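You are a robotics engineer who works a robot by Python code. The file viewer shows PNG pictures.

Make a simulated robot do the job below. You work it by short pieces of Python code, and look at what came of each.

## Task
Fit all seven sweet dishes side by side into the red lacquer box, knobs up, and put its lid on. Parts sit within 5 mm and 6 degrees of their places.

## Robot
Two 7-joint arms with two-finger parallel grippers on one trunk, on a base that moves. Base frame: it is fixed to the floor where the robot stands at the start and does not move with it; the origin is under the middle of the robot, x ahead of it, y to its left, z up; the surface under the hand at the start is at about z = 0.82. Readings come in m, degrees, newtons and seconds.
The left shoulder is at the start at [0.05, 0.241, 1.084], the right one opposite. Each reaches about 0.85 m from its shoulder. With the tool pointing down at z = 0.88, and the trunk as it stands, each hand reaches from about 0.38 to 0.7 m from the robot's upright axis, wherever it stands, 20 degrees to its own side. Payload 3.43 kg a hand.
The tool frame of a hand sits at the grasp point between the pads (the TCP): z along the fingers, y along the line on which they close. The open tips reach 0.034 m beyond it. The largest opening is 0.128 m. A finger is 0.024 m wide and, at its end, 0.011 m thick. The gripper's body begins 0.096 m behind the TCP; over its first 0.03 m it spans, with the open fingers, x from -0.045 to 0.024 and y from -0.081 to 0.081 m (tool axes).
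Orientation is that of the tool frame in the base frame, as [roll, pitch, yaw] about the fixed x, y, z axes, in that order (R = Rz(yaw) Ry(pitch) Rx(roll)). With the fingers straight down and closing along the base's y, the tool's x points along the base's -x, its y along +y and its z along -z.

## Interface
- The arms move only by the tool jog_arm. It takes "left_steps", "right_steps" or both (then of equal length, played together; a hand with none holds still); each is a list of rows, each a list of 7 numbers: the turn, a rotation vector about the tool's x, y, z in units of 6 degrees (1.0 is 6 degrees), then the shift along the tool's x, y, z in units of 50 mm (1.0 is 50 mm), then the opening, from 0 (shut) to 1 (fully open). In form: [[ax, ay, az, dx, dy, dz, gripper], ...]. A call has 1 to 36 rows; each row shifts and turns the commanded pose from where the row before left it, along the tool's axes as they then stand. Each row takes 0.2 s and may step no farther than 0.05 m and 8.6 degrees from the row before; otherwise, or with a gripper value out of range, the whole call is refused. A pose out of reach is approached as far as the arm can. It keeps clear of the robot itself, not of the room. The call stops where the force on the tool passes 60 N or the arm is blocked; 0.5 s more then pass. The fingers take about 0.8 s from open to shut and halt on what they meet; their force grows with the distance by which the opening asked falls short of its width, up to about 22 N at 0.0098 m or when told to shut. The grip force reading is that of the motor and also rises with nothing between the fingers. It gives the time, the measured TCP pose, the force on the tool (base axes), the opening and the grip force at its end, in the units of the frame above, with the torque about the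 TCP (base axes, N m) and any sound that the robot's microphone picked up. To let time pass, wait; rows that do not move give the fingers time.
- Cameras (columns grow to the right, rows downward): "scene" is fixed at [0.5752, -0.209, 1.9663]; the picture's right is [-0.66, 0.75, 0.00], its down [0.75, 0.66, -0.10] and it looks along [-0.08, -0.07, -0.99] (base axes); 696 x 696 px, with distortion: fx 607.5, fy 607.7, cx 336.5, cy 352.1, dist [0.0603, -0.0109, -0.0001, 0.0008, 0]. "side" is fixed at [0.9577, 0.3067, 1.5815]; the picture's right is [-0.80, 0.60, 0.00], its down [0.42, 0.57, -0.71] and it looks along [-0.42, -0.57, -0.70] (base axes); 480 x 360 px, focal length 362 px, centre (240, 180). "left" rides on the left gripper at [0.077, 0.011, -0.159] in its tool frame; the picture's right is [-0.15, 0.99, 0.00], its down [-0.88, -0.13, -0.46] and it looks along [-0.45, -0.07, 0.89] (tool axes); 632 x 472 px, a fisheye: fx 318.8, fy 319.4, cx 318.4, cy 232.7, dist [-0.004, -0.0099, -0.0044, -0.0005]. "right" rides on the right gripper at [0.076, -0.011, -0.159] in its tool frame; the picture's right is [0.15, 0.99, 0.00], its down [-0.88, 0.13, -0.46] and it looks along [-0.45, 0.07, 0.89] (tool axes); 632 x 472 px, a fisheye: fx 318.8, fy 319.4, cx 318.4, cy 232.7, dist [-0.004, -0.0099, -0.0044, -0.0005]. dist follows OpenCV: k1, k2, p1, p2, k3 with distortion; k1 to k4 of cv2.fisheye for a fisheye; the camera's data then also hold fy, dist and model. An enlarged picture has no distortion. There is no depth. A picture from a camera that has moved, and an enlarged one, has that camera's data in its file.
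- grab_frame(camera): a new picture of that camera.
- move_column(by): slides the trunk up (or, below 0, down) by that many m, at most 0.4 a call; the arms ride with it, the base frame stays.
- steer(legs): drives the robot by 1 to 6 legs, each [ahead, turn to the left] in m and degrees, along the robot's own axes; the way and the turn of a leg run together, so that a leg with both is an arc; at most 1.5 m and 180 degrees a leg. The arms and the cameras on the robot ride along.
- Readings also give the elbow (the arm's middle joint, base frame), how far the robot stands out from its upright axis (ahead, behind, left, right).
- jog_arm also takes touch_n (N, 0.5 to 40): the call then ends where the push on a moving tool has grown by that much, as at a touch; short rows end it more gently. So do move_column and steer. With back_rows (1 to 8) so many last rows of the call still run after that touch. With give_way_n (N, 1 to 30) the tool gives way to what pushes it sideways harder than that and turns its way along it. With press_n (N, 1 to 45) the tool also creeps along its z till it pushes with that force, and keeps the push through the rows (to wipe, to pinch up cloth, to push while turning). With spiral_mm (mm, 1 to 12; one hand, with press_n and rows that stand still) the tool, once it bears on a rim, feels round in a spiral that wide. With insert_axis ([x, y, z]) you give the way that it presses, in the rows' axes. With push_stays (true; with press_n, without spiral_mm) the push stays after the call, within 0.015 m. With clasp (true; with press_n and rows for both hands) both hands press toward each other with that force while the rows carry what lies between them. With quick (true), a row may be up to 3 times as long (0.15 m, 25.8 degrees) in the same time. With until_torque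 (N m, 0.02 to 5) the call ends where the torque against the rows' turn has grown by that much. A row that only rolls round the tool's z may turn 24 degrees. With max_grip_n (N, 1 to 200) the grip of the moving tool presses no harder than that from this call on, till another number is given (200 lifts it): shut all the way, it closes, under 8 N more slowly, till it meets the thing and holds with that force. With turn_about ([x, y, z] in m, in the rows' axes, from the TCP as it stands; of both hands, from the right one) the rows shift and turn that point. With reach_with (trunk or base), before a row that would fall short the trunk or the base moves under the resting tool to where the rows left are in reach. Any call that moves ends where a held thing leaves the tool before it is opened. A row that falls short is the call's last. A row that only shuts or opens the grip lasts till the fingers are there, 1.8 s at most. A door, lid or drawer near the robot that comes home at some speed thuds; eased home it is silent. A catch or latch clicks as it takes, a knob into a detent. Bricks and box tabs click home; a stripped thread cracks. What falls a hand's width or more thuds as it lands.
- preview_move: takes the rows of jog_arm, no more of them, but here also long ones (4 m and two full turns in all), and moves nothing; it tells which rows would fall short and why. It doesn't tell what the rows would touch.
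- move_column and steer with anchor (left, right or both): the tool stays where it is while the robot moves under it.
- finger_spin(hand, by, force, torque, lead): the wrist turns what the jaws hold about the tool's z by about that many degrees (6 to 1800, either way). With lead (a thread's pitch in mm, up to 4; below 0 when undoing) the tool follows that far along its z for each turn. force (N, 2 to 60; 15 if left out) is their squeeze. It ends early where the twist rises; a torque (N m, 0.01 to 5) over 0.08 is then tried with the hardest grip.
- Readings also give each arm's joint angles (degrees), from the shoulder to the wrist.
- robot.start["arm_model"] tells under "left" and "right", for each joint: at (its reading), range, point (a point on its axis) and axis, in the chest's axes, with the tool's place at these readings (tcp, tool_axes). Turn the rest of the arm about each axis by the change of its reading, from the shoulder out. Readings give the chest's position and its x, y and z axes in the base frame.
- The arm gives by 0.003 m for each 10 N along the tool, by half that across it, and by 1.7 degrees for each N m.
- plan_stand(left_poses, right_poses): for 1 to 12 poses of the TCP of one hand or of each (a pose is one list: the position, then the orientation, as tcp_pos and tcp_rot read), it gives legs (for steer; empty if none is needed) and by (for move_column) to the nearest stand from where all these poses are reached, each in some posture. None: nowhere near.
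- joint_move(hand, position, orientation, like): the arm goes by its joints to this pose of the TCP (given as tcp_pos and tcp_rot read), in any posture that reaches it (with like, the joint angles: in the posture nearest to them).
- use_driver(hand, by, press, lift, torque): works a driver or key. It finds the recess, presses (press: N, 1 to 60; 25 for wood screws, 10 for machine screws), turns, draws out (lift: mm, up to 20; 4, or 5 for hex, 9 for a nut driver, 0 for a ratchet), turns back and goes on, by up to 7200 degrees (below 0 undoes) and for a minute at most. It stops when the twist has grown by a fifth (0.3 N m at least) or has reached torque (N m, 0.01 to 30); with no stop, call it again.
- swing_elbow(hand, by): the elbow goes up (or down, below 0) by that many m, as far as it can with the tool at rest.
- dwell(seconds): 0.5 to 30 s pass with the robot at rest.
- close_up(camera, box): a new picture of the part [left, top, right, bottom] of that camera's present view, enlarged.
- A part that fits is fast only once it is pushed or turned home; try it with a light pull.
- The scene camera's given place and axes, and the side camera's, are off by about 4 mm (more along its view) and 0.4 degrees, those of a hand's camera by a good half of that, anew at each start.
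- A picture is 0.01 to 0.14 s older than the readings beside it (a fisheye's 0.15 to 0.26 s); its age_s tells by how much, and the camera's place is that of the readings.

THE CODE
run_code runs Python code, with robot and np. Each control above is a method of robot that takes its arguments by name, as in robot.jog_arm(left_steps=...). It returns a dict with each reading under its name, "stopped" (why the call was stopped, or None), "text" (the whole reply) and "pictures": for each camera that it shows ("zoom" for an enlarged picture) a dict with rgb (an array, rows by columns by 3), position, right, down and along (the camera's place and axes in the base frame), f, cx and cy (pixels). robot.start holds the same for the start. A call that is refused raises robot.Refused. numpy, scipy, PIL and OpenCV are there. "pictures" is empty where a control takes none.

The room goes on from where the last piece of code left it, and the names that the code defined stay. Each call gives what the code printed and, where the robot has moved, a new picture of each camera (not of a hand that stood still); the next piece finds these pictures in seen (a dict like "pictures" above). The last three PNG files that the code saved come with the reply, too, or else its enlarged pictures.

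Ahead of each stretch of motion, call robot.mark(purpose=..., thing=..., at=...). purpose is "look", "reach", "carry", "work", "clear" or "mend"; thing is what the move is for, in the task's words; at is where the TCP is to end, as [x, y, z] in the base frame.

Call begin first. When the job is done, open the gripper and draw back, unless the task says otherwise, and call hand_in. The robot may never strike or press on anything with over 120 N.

Request:
begin()

```text
The code runs in /workdir/runs/start0.
time: 0.0
left_tcp_pos: [0.3013, -0.0534, 1.0885]
left_tcp_rot: [-179.9, 0.1, -179.8]
left_ft_force: [-0.3, 0.5, 0.3]
left_ft_torque: [-0.01, 0.01, 0.01]
left_gripper_width: 0.1281
left_finger_force: 0.1
left_joint angles: [123.6, 3.6, -78.8, 91.3, -55.6, 100.5, -85.5]
left_elbow: [0.3072, 0.2433, 1.2614]
right_tcp_pos: [0.2967, -0.4055, 1.0396]
right_tcp_rot: [179.9, -0.1, -179.8]
right_ft_force: [0.1, -0.4, 0.4]
right_ft_torque: [0.02, 0.02, -0.02]
right_gripper_width: 0.128
right_finger_force: 0.2
right_joint angles: [18.1, 111.4, 7.3, 117.1, 120.8, -102.4, 28.4]
right_elbow: [0.0327, -0.5263, 1.2027]
trunk travel left (down, up): [-0.256, 0.145]
robot x, y, heading: [-0.0048, 0.0015, 0.2]
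stands out: [0.37, 0.28, 0.299, 0.6]
chest position: [0.0001, 0.0002, 1.0842]
chest axes: [[1.0, 0.0, 0.0], [0.0, 1.0, 0.0], [0.0, 0.0, 1.0]]
at 0 s; pictures: scene, right, left, side
```

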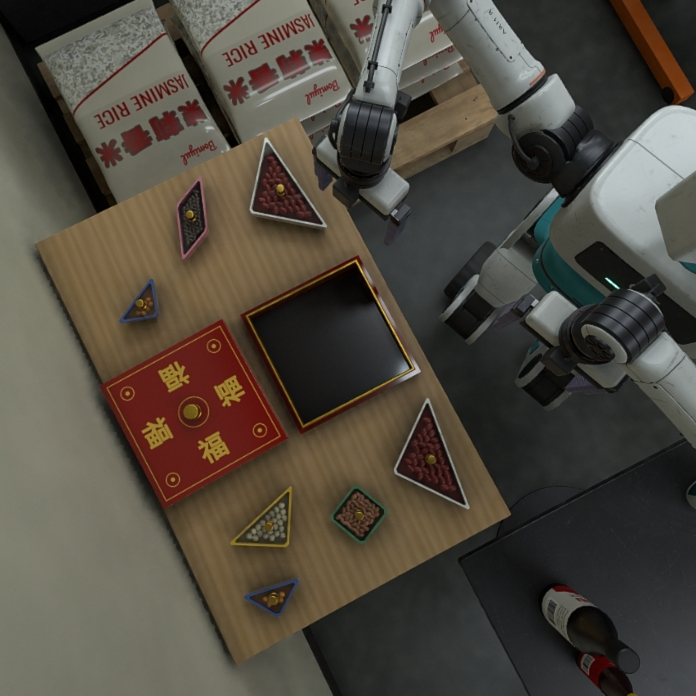

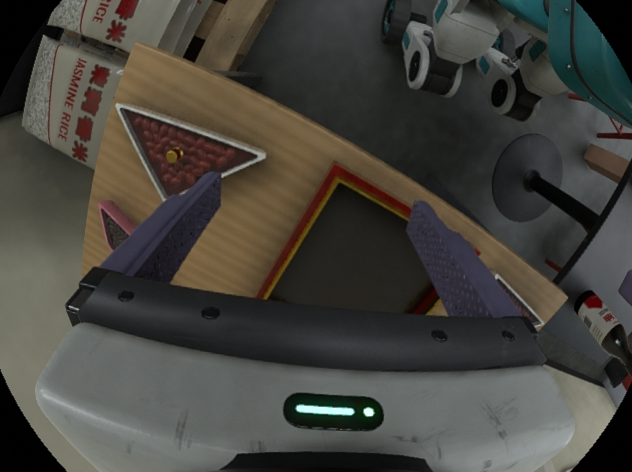

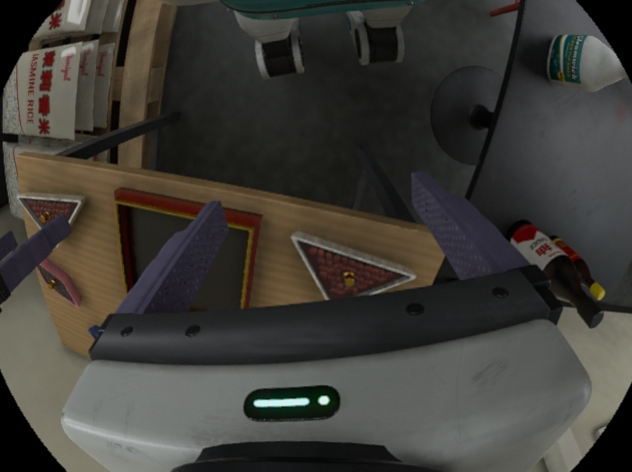

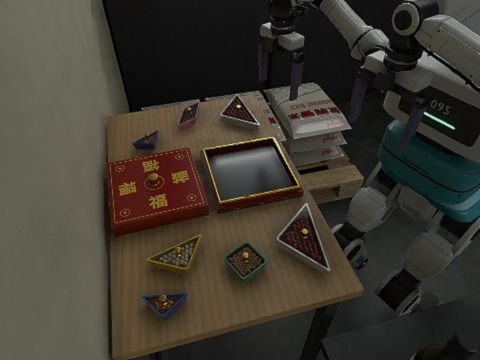

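```python
import numpy as np, cv2, json
from PIL import Image
print(robot.start.keys())
for k,p in robot.start['pictures'].items():
    print(k, {kk:(vv if kk!='rgb' else vv.shape) for kk,vv in p.items()})
print(robot.start['arm_model'])
print([m for m in dir(robot) if not m.startswith('_')])
z=robot.close_up(camera='scene',box=[220,235,440,455])
print(z.keys()); print(z['text'])
p=z['pictures']['zoom']; print({kk:(vv if kk!='rgb' else vv.shape) for kk,vv in p.items()})
z2=robot.close_up(camera='side',box=[190,120,320,220])
z3=robot.close_up(camera='side',box=[100,130,230,245])
```

```text
dict_keys(['stopped', 'text', 'time', 'left_tcp_pos', 'left_tcp_rot', 'left_ft_force', 'left_ft_torque', 'left_gripper_width', 'left_finger_force', 'left_joint angles', 'left_elbow', 'right_tcp_pos', 'right_tcp_rot', 'right_ft_force', 'right_ft_torque', 'right_gripper_width', 'right_finger_force', 'right_joint angles', 'right_elbow', 'trunk travel left (down, up)', 'robot x, y, heading', 'stands out', 'chest position', 'chest axes', 'pictures', 'arm_model'])
scene {'position': array([ 0.5752, -0.209 ,  1.9663]), 'right': array([-0.6619,  0.7496,  0.    ]), 'down': array([ 0.7457,  0.6584, -0.1026]), 'along': array([-0.0769, -0.0679, -0.9947]), 'f': 607.5, 'cx': 336.5, 'cy': 352.1, 'fy': 607.7, 'dist': array([ 0.0603, -0.0109, -0.0001,  0.0008,  0.    ]), 'model': 'radial', 'age_s': 0.131, 'rgb': (696, 696, 3)}
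right {'position': array([ 0.22  , -0.4166,  1.1988]), 'right': array([-1.475e-01,  9.891e-01, -7.000e-04]), 'down': array([0.8809, 0.1317, 0.4547]), 'along': array([ 0.4499,  0.0664, -0.8906]), 'f': 318.8, 'cx': 318.4, 'cy': 232.7, 'fy': 319.4, 'dist': array([-0.004 , -0.0099, -0.0044, -0.0005]), 'model': 'fisheye', 'age_s': 0.184, 'rgb': (472, 632, 3)}
left {'position': array([ 0.2235, -0.0407,  1.2495]), 'right': array([ 1.453e-01,  9.894e-01, -6.000e-04]), 'down': array([ 0.8803, -0.1289,  0.4566]), 'along': array([ 0.4517, -0.0668, -0.8897]), 'f': 318.8, 'cx': 318.4, 'cy': 232.7, 'fy': 319.4, 'dist': array([-0.004 , -0.0099, -0.0044, -0.0005]), 'model': 'fisheye', 'age_s': 0.239, 'rgb': (472, 632, 3)}
side {'position': array([0.9577, 0.3067, 1.5815]), 'right': array([-0.8032,  0.5956,  0.    ]), 'down': array([ 0.4193,  0.5655, -0.7102]), 'along': array([-0.423 , -0.5705, -0.704 ]), 'f': 361.9, 'cx': 240.0, 'cy': 180.0, 'age_s': 0.117, 'rgb': (360, 480, 3)}
{'left': {'at': [123.6, 3.57, -78.77, 91.26, -55.56, 100.52, -85.52], 'range': [[-66.0, 170.0], [-23.0, 147.0], [-147.0, 147.0], [2.0, 144.0], [-164.0, 164.0], [-115.0, 115.0], [-172.0, 172.0]], 'point': [[0.05, 0.1768, 0.0], [0.05, 0.2412, 0.0], [0.1273, 0.2469, 0.0514], [0.3066, 0.2409, 0.1752], [0.3159, 0.1476, 0.2039], [0.3006, -0.0523, 0.2414], [0.3006, -0.0524, 0.1864]], 'axis': [[0.0, -1.0, 0.0], [-0.5534, 0.0, 0.8329], [-0.8313, -0.0623, -0.5524], [0.5529, -0.1944, -0.8102], [0.0751, 0.9801, -0.1839], [0.9971, -0.0763, 0.0007], [-0.0006, 0.0014, 1.0]], 'slides': [False, False, False, False, False, False, False], 'tcp': [0.3008, -0.0527, 0.0054], 'tool_axes': [[-1.0, -0.0019, -0.0006], [-0.0019, 1.0, -0.0014], [0.0006, -0.0014, -1.0]]}, 'right': {'at': [18.07, 111.44, 7.26, 117.12, 120.83, -102.4, 28.4], 'range':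 [[-66.0, 170.0], [-23.0, 147.0], [-147.0, 147.0], [2.0, 144.0], [-164.0, 164.0], [-115.0, 115.0], [-172.0, 172.0]], 'point': [[0.05, -0.1767, 0.0], [0.05, -0.2411, 0.0], [0.0395, -0.3277, 0.0323], [0.033, -0.5288, 0.1161], [0.1217, -0.5003, 0.1467], [0.2968, -0.4053, 0.1906], [0.2968, -0.4053, 0.1356]], 'axis': [[0.0, -1.0, 0.0], [-0.9507, 0.0, -0.3102], [-0.1134, -0.9308, 0.3474], [-0.4065, 0.3625, 0.8387], [0.8586, 0.4654, 0.215], [0.4765, -0.8792, -0.0001], [0.0001, 0.0002, -1.0]], 'slides': [False, False, False, False, False, False, False], 'tcp': [0.2968, -0.4053, -0.0454], 'tool_axes': [[-1.0, -0.001, -0.0001], [-0.001, 1.0, 0.0002], [0.0001, 0.0002, -1.0]]}}
['Refused', 'start']
dict_keys(['stopped', 'text', '3.17 times; it has an f, cx and cy of its own', 'pictures'])
3.17 times; it has an f, cx and cy of its own
{'position': array([ 0.5752, -0.209 ,  1.9663]), 'right': array([-0.6619,  0.7496,  0.    ]), 'down': array([ 0.7457,  0.6584, -0.1026]), 'along': array([-0.0769, -0.0679, -0.9947]), 'f': 1925.3, 'cx': 368.4, 'cy': 370.2, 'age_s': 0.131, 'rgb': (696, 696, 3)}
at 0 s; pictures: 002_zoom.png, 003_zoom.png, 004_zoom.png
```

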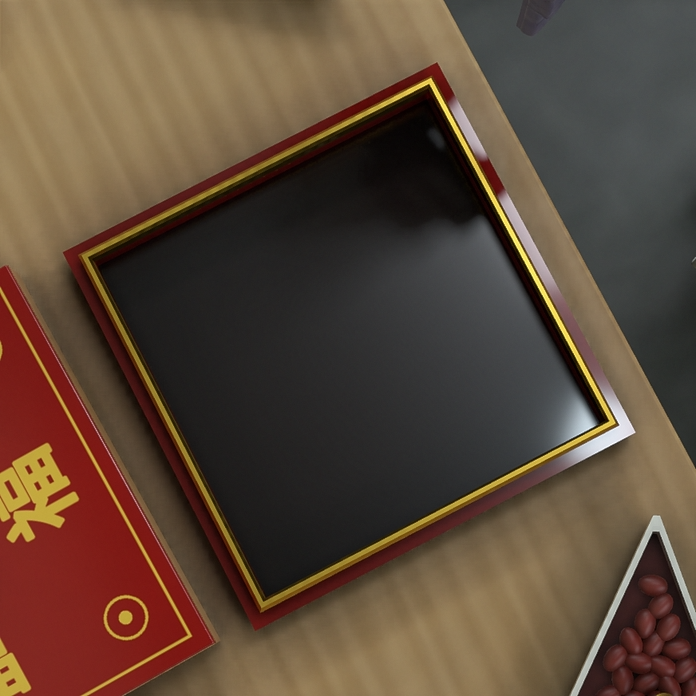

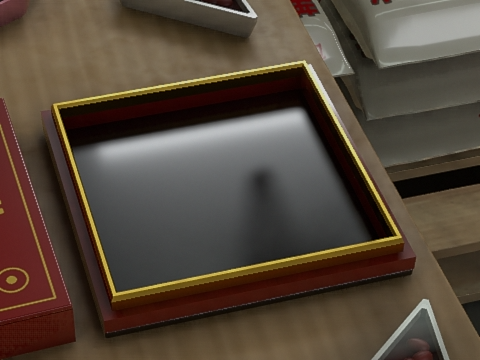

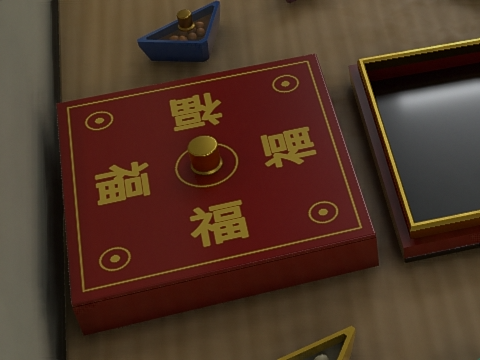

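```python
Z={}
def zoom(cam,c,half,name):
    W,H={'scene':(696,696),'side':(480,360),'left':(632,472),'right':(632,472)}[cam]
    hw=half; hh=half*H/W
    b=[int(round(c[0]-hw)),int(round(c[1]-hh)),int(round(c[0]+hw)),int(round(c[1]+hh))]
    r=robot.close_up(camera=cam,box=b)
    Z[name]=r['pictures']['zoom']; return Z[name]
Z['box']=z['pictures']['zoom']; Z['box_s']=z2['pictures']['zoom']; Z['lid_s']=z3['pictures']['zoom']
C={'LR':(286,186),'PA':(192,217),'SR':(141,302),'LL':(433,455),'SQ':(359,515),'MT':(263,519),'SL':(272,598)}
for k,c in C.items(): zoom('scene',c,60,k)
CS={'LR':(240,111),'PA':(189,114),'SR':(147,140),'LL':(305,237),'SQ':(245,261),'MT':(175,254),'SL':(165,303)}
for k,c in CS.items(): zoom('side',c,50 if k=='LL' else 40,k+'_s')
zoom('scene',(195,412),100,'lid')
def save(names,fn,cols=2):
    ims=[Z[n]['rgb'] if isinstance(n,str) else n for n in names]
    h=max(i.shape[0] for i in ims); w=max(i.shape[1] for i in ims)
    rows=(len(ims)+cols-1)//cols
    out=np.zeros((rows*h,cols*w,3),np.uint8)
    for i,im in enumerate(ims):
        out[(i//cols)*h:(i//cols)*h+im.shape[0],(i%cols)*w:(i%cols)*w+im.shape[1]]=im
    Image.fromarray(out).save(fn)
save(['LR','PA','SR','LL'],'a.png'); save(['SQ','MT','SL','lid'],'b.png'); save([k+'_s' for k in CS],'c.png',3)
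```

```text
at 0 s; pictures: a.png, b.png, c.png
```

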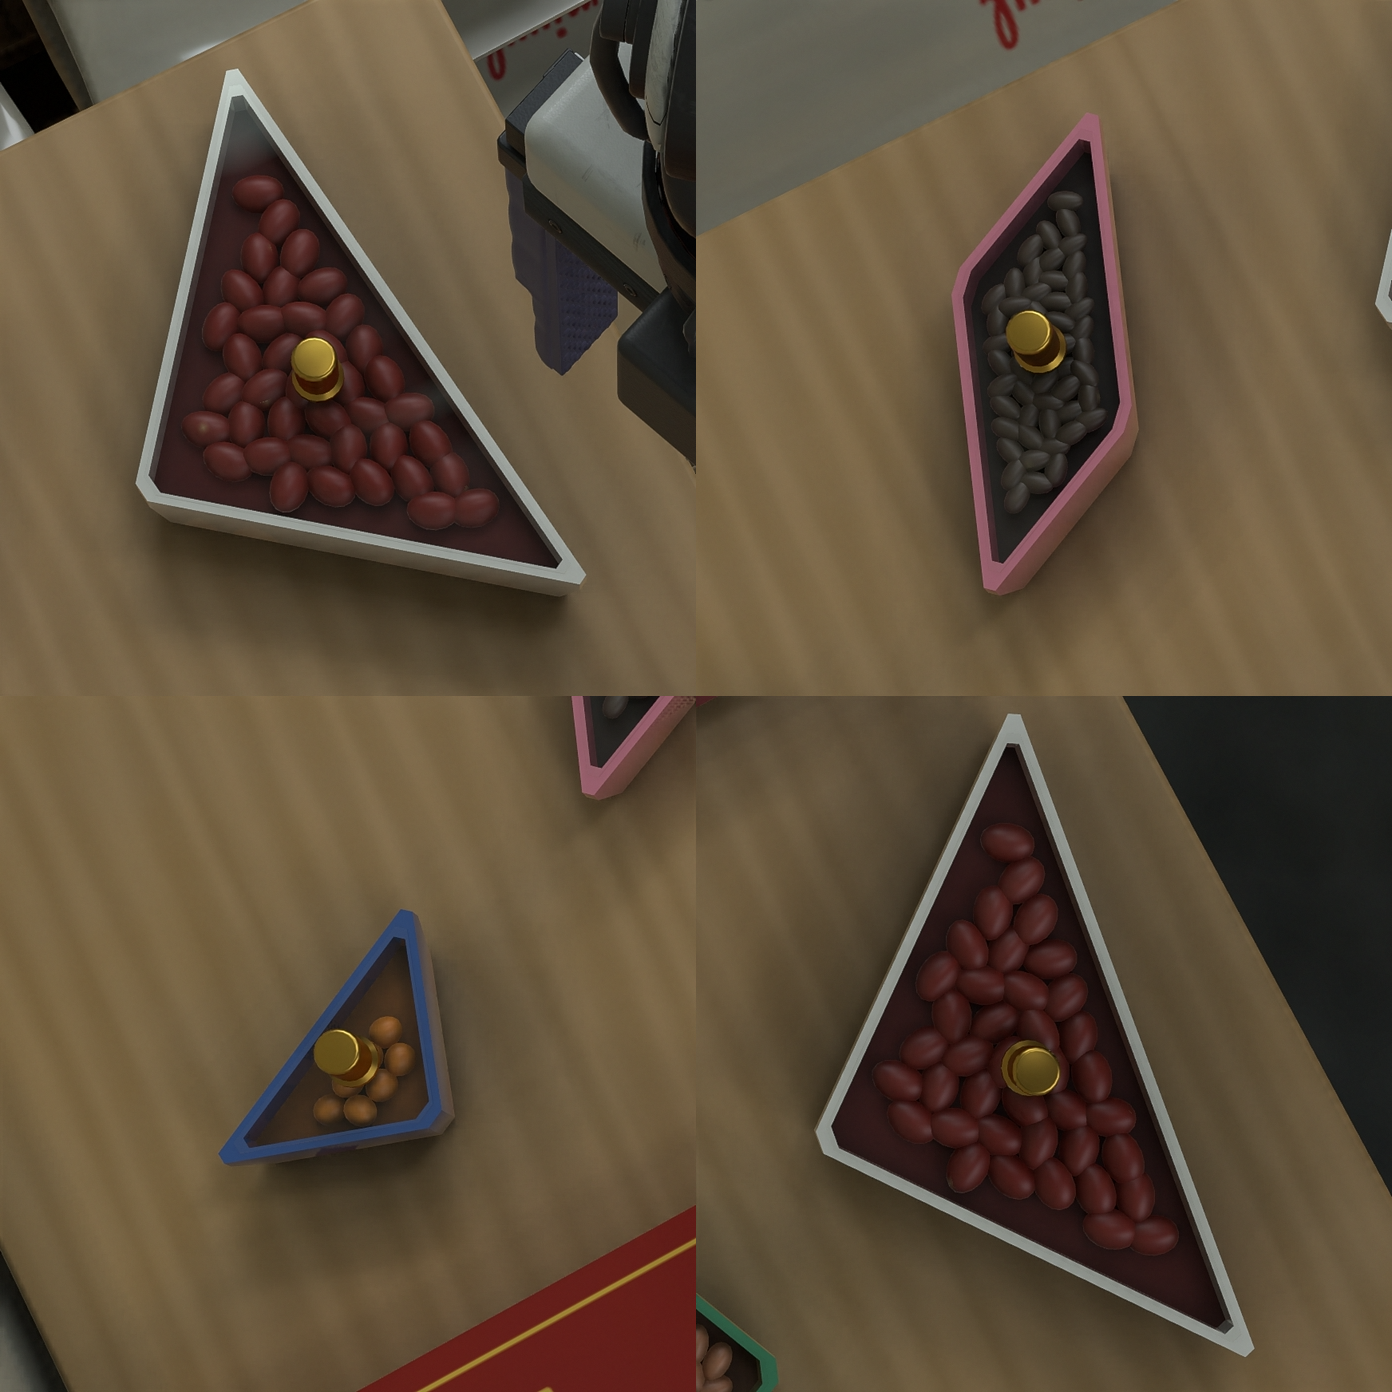

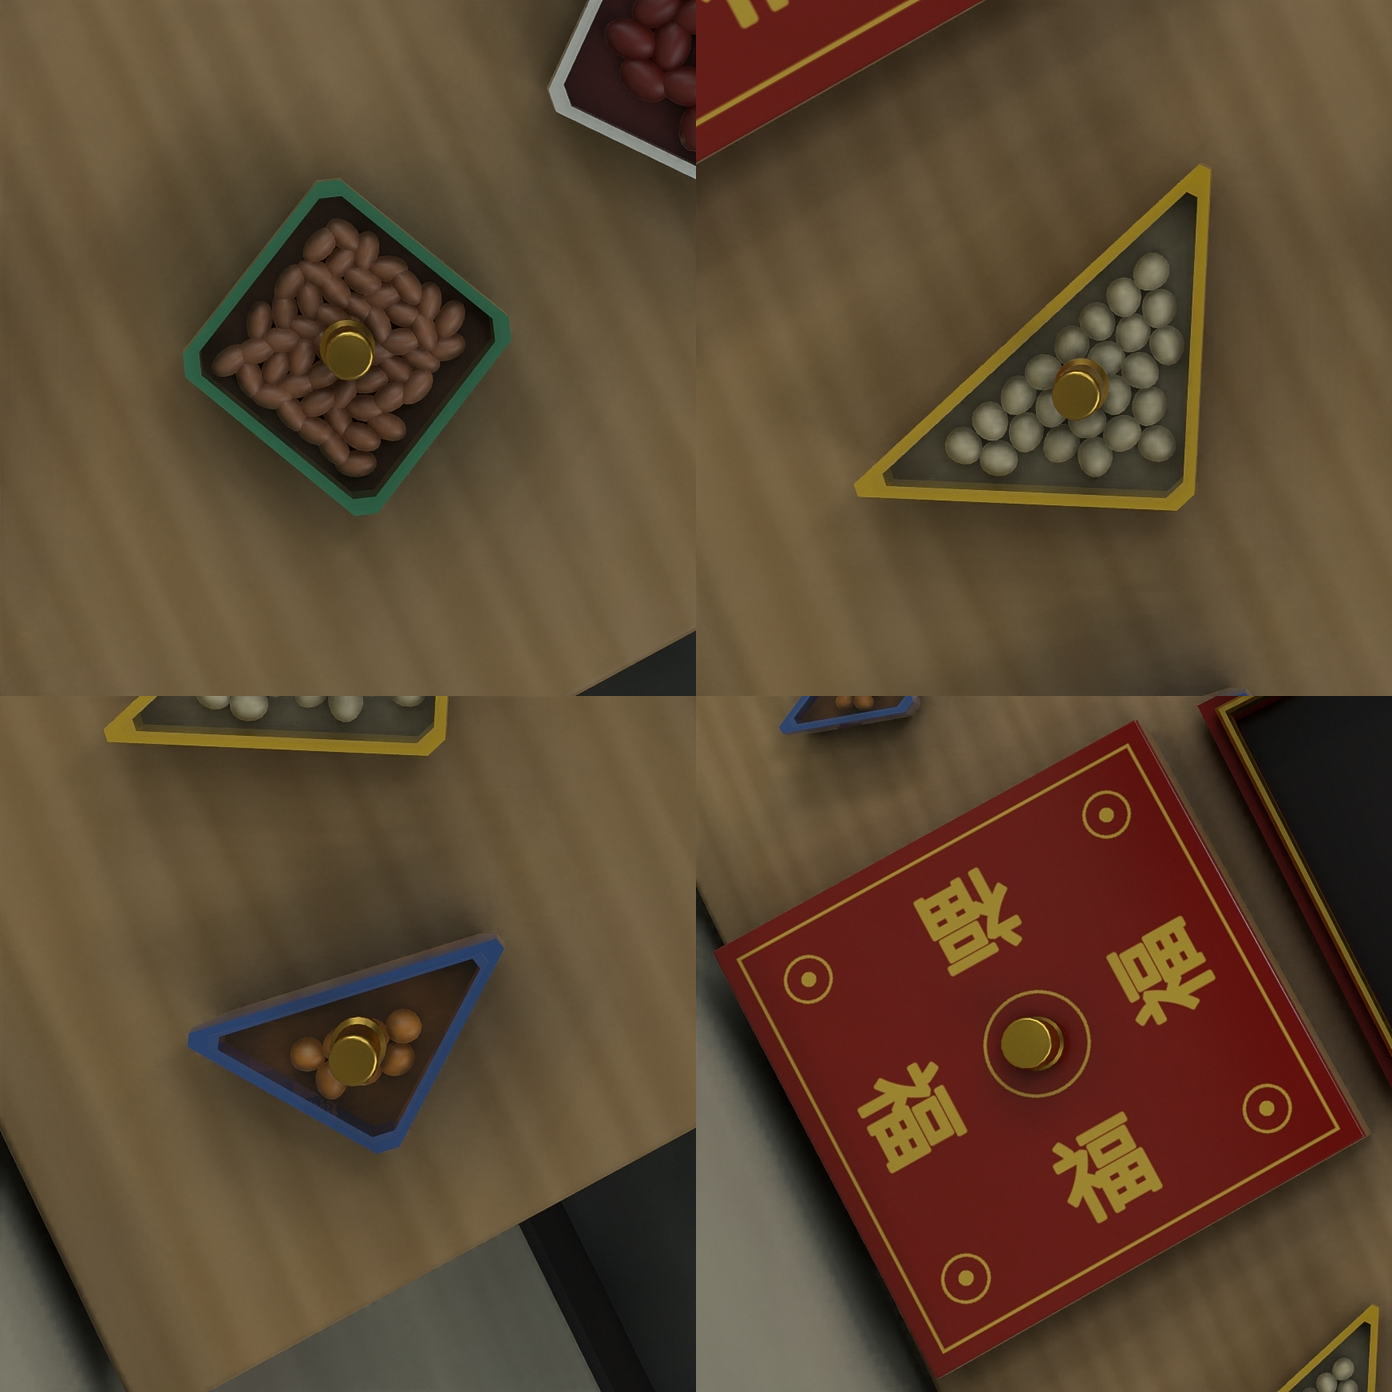

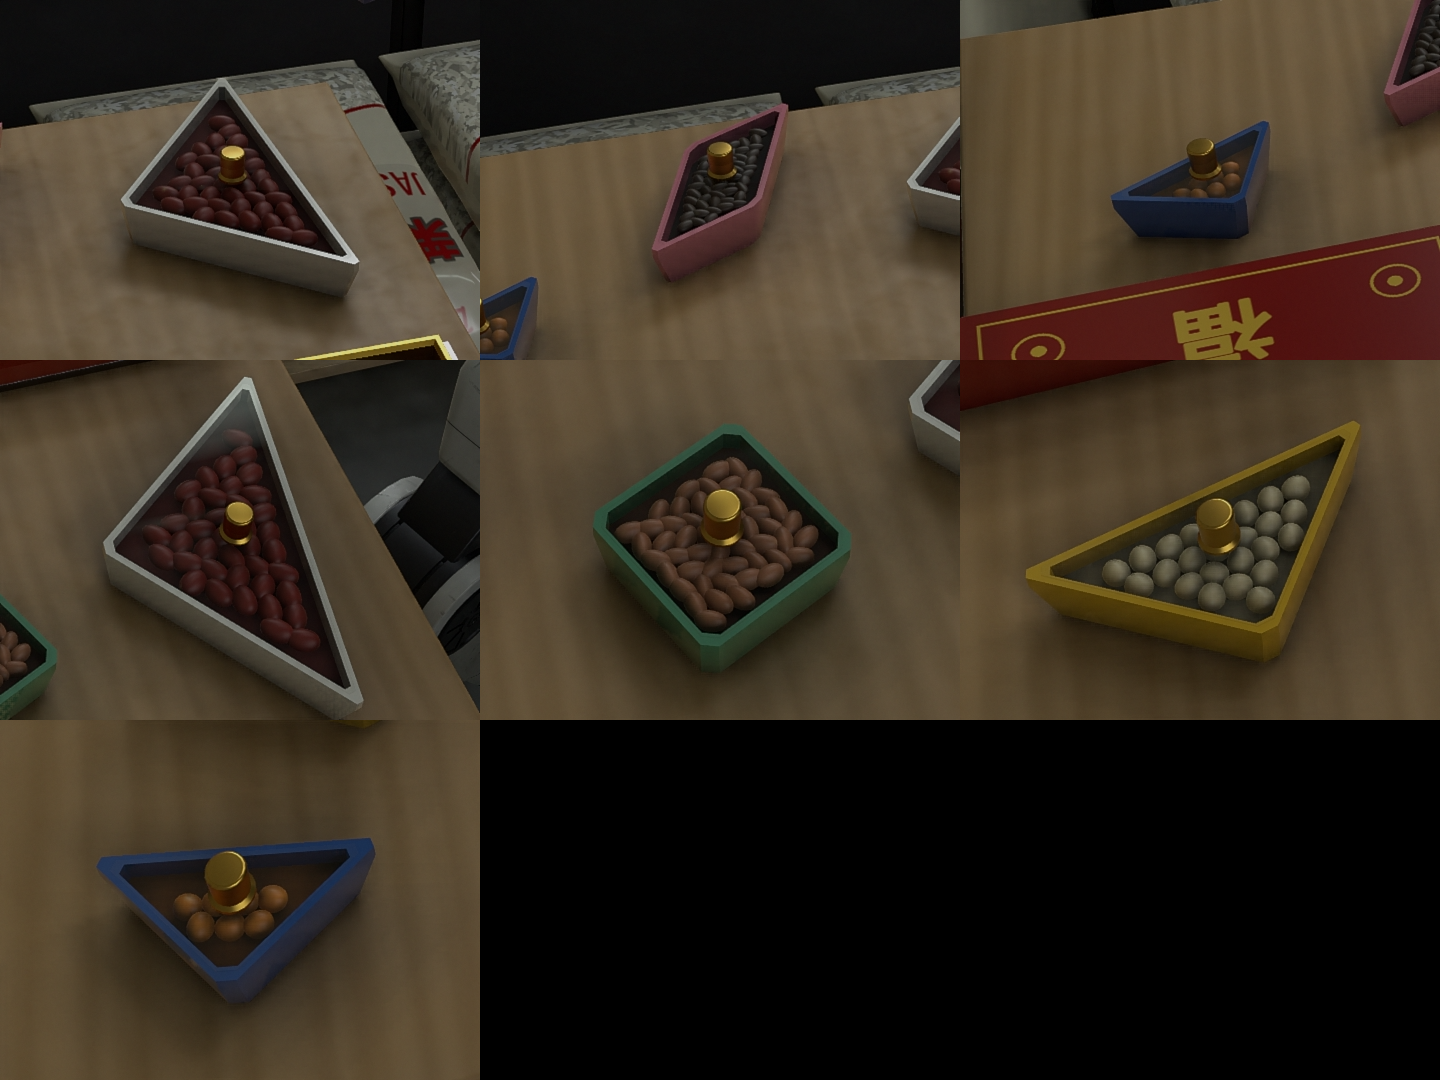

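```python
zoom('right',(190,155),90,'LR_r'); zoom('right',(370,235),130,'box_r')
zoom('left',(352,270),75,'LL_l'); zoom('left',(188,250),95,'box_l'); zoom('left',(62,245),62,'LR_l')
save(['LR_r','box_r','LL_l','box_l'],'a.png'); save(['LR_l'],'b.png',1)
for k in ['LR_r','box_r','LL_l','box_l','LR_l']: print({kk:(vv if kk!='rgb' else vv.shape) for kk,vv in Z[k].items()})
def ray(p,uv):
    u,v=uv
    if p.get('model')=='fisheye':
        K=np.array([[p['f'],0,p['cx']],[0,p['fy'],p['cy']],[0,0,1]])
        x,y=cv2.fisheye.undistortPoints(np.array([[[u,v]]],float),K,np.array(p['dist'],float))[0,0]
    elif 'dist' in p:
        K=np.array([[p['f'],0,p['cx']],[0,p['fy'],p['cy']],[0,0,1]])
        x,y=cv2.undistortPoints(np.array([[[u,v]]],float),K,np.array(p['dist'],float))[0,0]
    else:
        x=(u-p['cx'])/p['f']; y=(v-p['cy'])/p['f']
    d=x*p['right']+y*p['down']+p['along']
    return np.array(p['position']),d/np.linalg.norm(d)
def onz(p,uv,z):
    o,d=ray(p,uv); return o+d*(z-o[2])/d[2]
def tri(obs):
    A=np.zeros((3,3));b=np.zeros(3);rs=[]
    for p,uv in obs:
        o,d=ray(p,uv);M=np.eye(3)-np.outer(d,d);A+=M;b+=M@o;rs.append((o,M))
    X=np.linalg.solve(A,b)
    return X,[np.linalg.norm(M@(X-o)) for o,M in rs]
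np.set_printoptions(precision=4,suppress=True,linewidth=150)
KT={'LR':((314,358),(233,152)),'PA':((1028-696,331),(720-480,148)),'SR':((336,1052-696),(1201-960,145)),'LL':((1037-696,1071-696),(239,513-360)),'SQ':((349,356),(722-480,503-360)),'MT':((1076-696,395),(1215-960,513-360)),'SL':((353,1061-696),(226,867-720))}
for k,(a,b) in KT.items(): print(k,tri([(Z[k],a),(Z[k+'_s'],b)]))
```

```text
{'position': array([ 0.22  , -0.4166,  1.1988]), 'right': array([-1.475e-01,  9.891e-01, -7.000e-04]), 'down': array([0.8809, 0.1317, 0.4547]), 'along': array([ 0.4499,  0.0664, -0.8906]), 'f': 801.5, 'cx': 728.9, 'cy': 570.2, 'age_s': 0.184, 'rgb': (632, 632, 3)}
{'position': array([ 0.22  , -0.4166,  1.1988]), 'right': array([-1.475e-01,  9.891e-01, -7.000e-04]), 'down': array([0.8809, 0.1317, 0.4547]), 'along': array([ 0.4499,  0.0664, -0.8906]), 'f': 680.1, 'cx': 176.7, 'cy': 309.6, 'age_s': 0.184, 'rgb': (632, 632, 3)}
{'position': array([ 0.2235, -0.0407,  1.2495]), 'right': array([ 1.453e-01,  9.894e-01, -6.000e-04]), 'down': array([ 0.8803, -0.1289,  0.4566]), 'along': array([ 0.4517, -0.0668, -0.8897]), 'f': 1263.0, 'cx': 169.7, 'cy': 156.4, 'age_s': 0.239, 'rgb': (632, 632, 3)}
{'position': array([ 0.2235, -0.0407,  1.2495]), 'right': array([ 1.453e-01,  9.894e-01, -6.000e-04]), 'down': array([ 0.8803, -0.1289,  0.4566]), 'along': array([ 0.4517, -0.0668, -0.8897]), 'f': 809.3, 'cx': 722.2, 'cy': 258.6, 'age_s': 0.239, 'rgb': (632, 632, 3)}
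{'position': array([ 0.2235, -0.0407,  1.2495]), 'right': array([ 1.453e-01,  9.894e-01, -6.000e-04]), 'down': array([ 0.8803, -0.1289,  0.4566]), 'along': array([ 0.4517, -0.0668, -0.8897]), 'f': 654.0, 'cx': 1090.9, 'cy': 272.7, 'age_s': 0.239, 'rgb': (632, 632, 3)}
LR (array([ 0.3283, -0.5583,  0.8805]), [np.float64(0.0055274438163497985), np.float64(0.005527443816349791)])
PA (array([ 0.4746, -0.6488,  0.881 ]), [np.float64(0.005923852360123746), np.float64(0.0059238523601238486)])
SR (array([ 0.6547, -0.6038,  0.8819]), [np.float64(0.006296561373050508), np.float64(0.006296561373050235)])
LL (array([ 0.5199, -0.0293,  0.8816]), [np.float64(0.00408074816255265), np.float64(0.004080748162552566)])
SQ (array([ 0.676 , -0.0611,  0.8836]), [np.float64(0.004869740977211519), np.float64(0.004869740977211529)])
MT (array([ 0.7928, -0.1669,  0.8822]), [np.float64(0.00577634420607596), np.float64(0.005776344206075973)])
SL (array([ 0.8766, -0.0802,  0.8848]), [np.float64(0.005874500772846533), np.float64(0.005874500772846659)])
at 0 s; pictures: a.png, b.png
```

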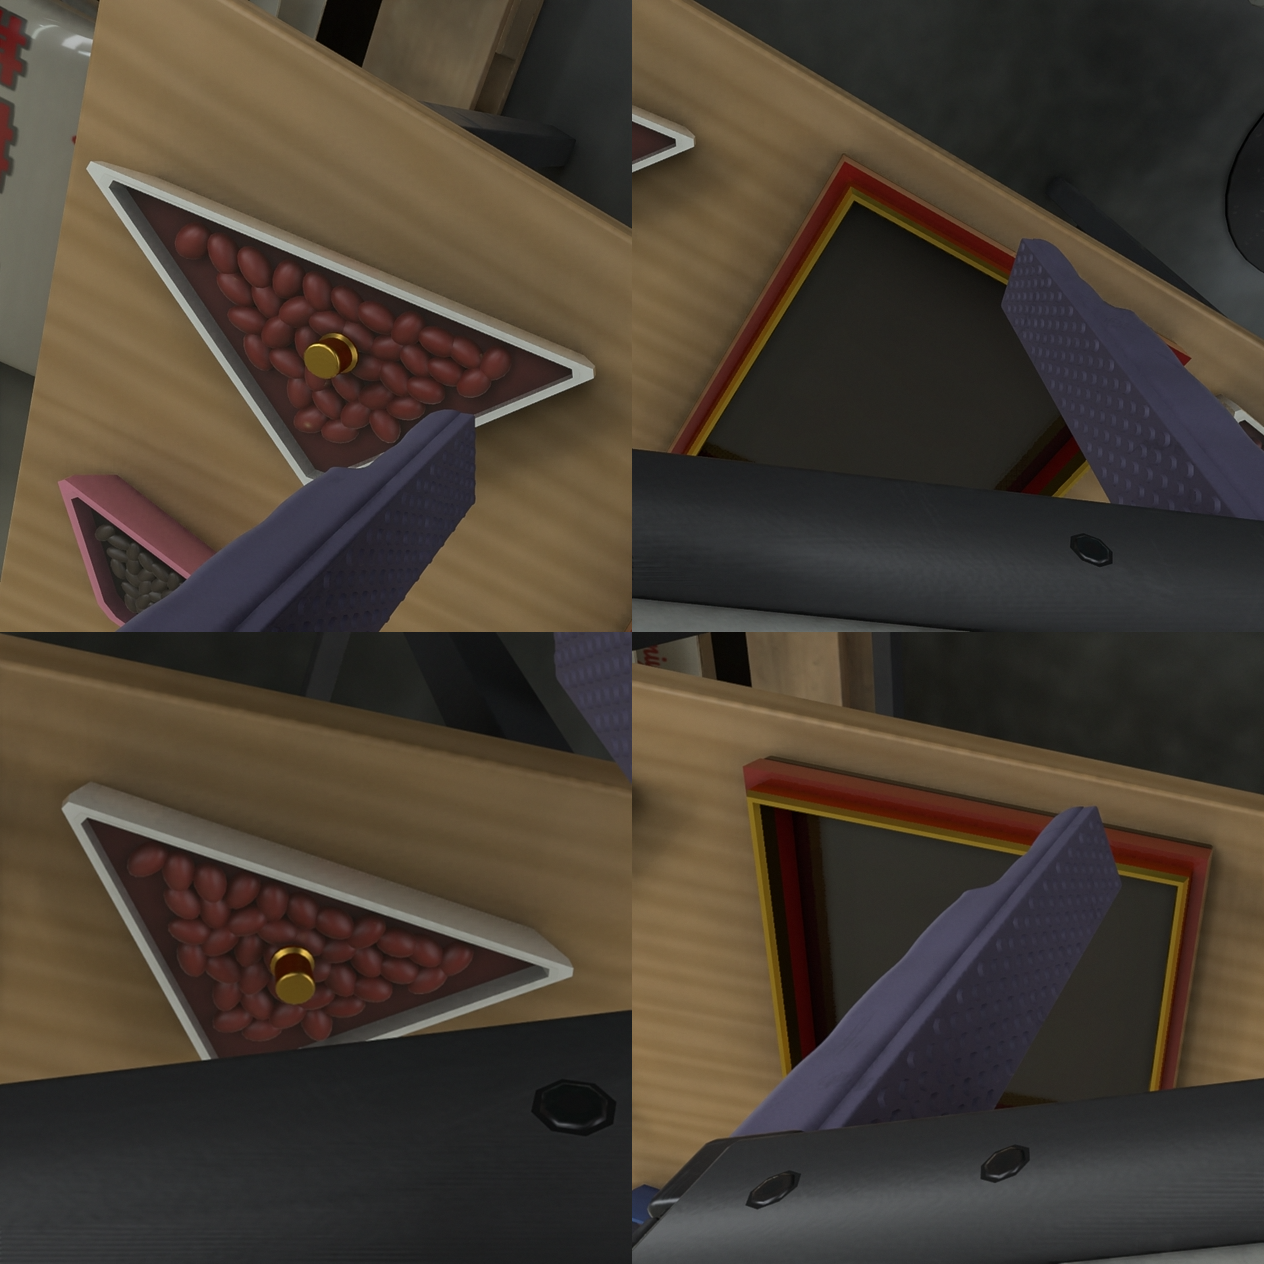

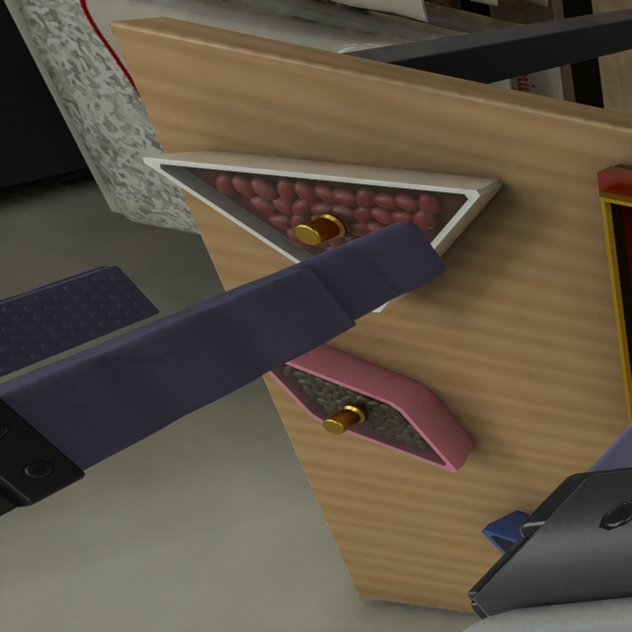

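```python
for k,p in Z.items():
    p['cam']={'s':'side','l':'left','r':'right'}[k[-1]] if k[-2]=='_' else 'scene'
def zoom(cam,c,half,name):
    hh=half*0.75 if cam=='side' else half
    b=[int(round(c[0]-half)),int(round(c[1]-hh)),int(round(c[0]+half)),int(round(c[1]+hh))]
    r=robot.close_up(camera=cam,box=b)
    Z[name]=r['pictures']['zoom']; Z[name]['cam']=cam; return Z[name]
BC={'A':(352,275),'B':(405,365),'C':(307,415),'D':(258,322)}
for k,c in BC.items(): zoom('scene',c,40,'box'+k)
BS={'A':(268,143),'B':(293,186),'C':(224,198),'D':(209,153)}
for k,c in BS.items(): zoom('side',c,24,'box'+k+'_s')
save(['box'+k for k in 'ABCD'],'a.png'); save(['box'+k+'_s' for k in 'ABCD'],'b.png')
zoom('right',(338,180),35,'boxA_r'); zoom('left',(125,203),30,'boxA_l'); zoom('left',(252,226),30,'boxB_l'); zoom('right',(472,256),30,'boxB_r')
save(['boxA_r','boxA_l','boxB_l','boxB_r'],'c.png')
```

```text
at 0 s; pictures: a.png, b.png, c.png
```

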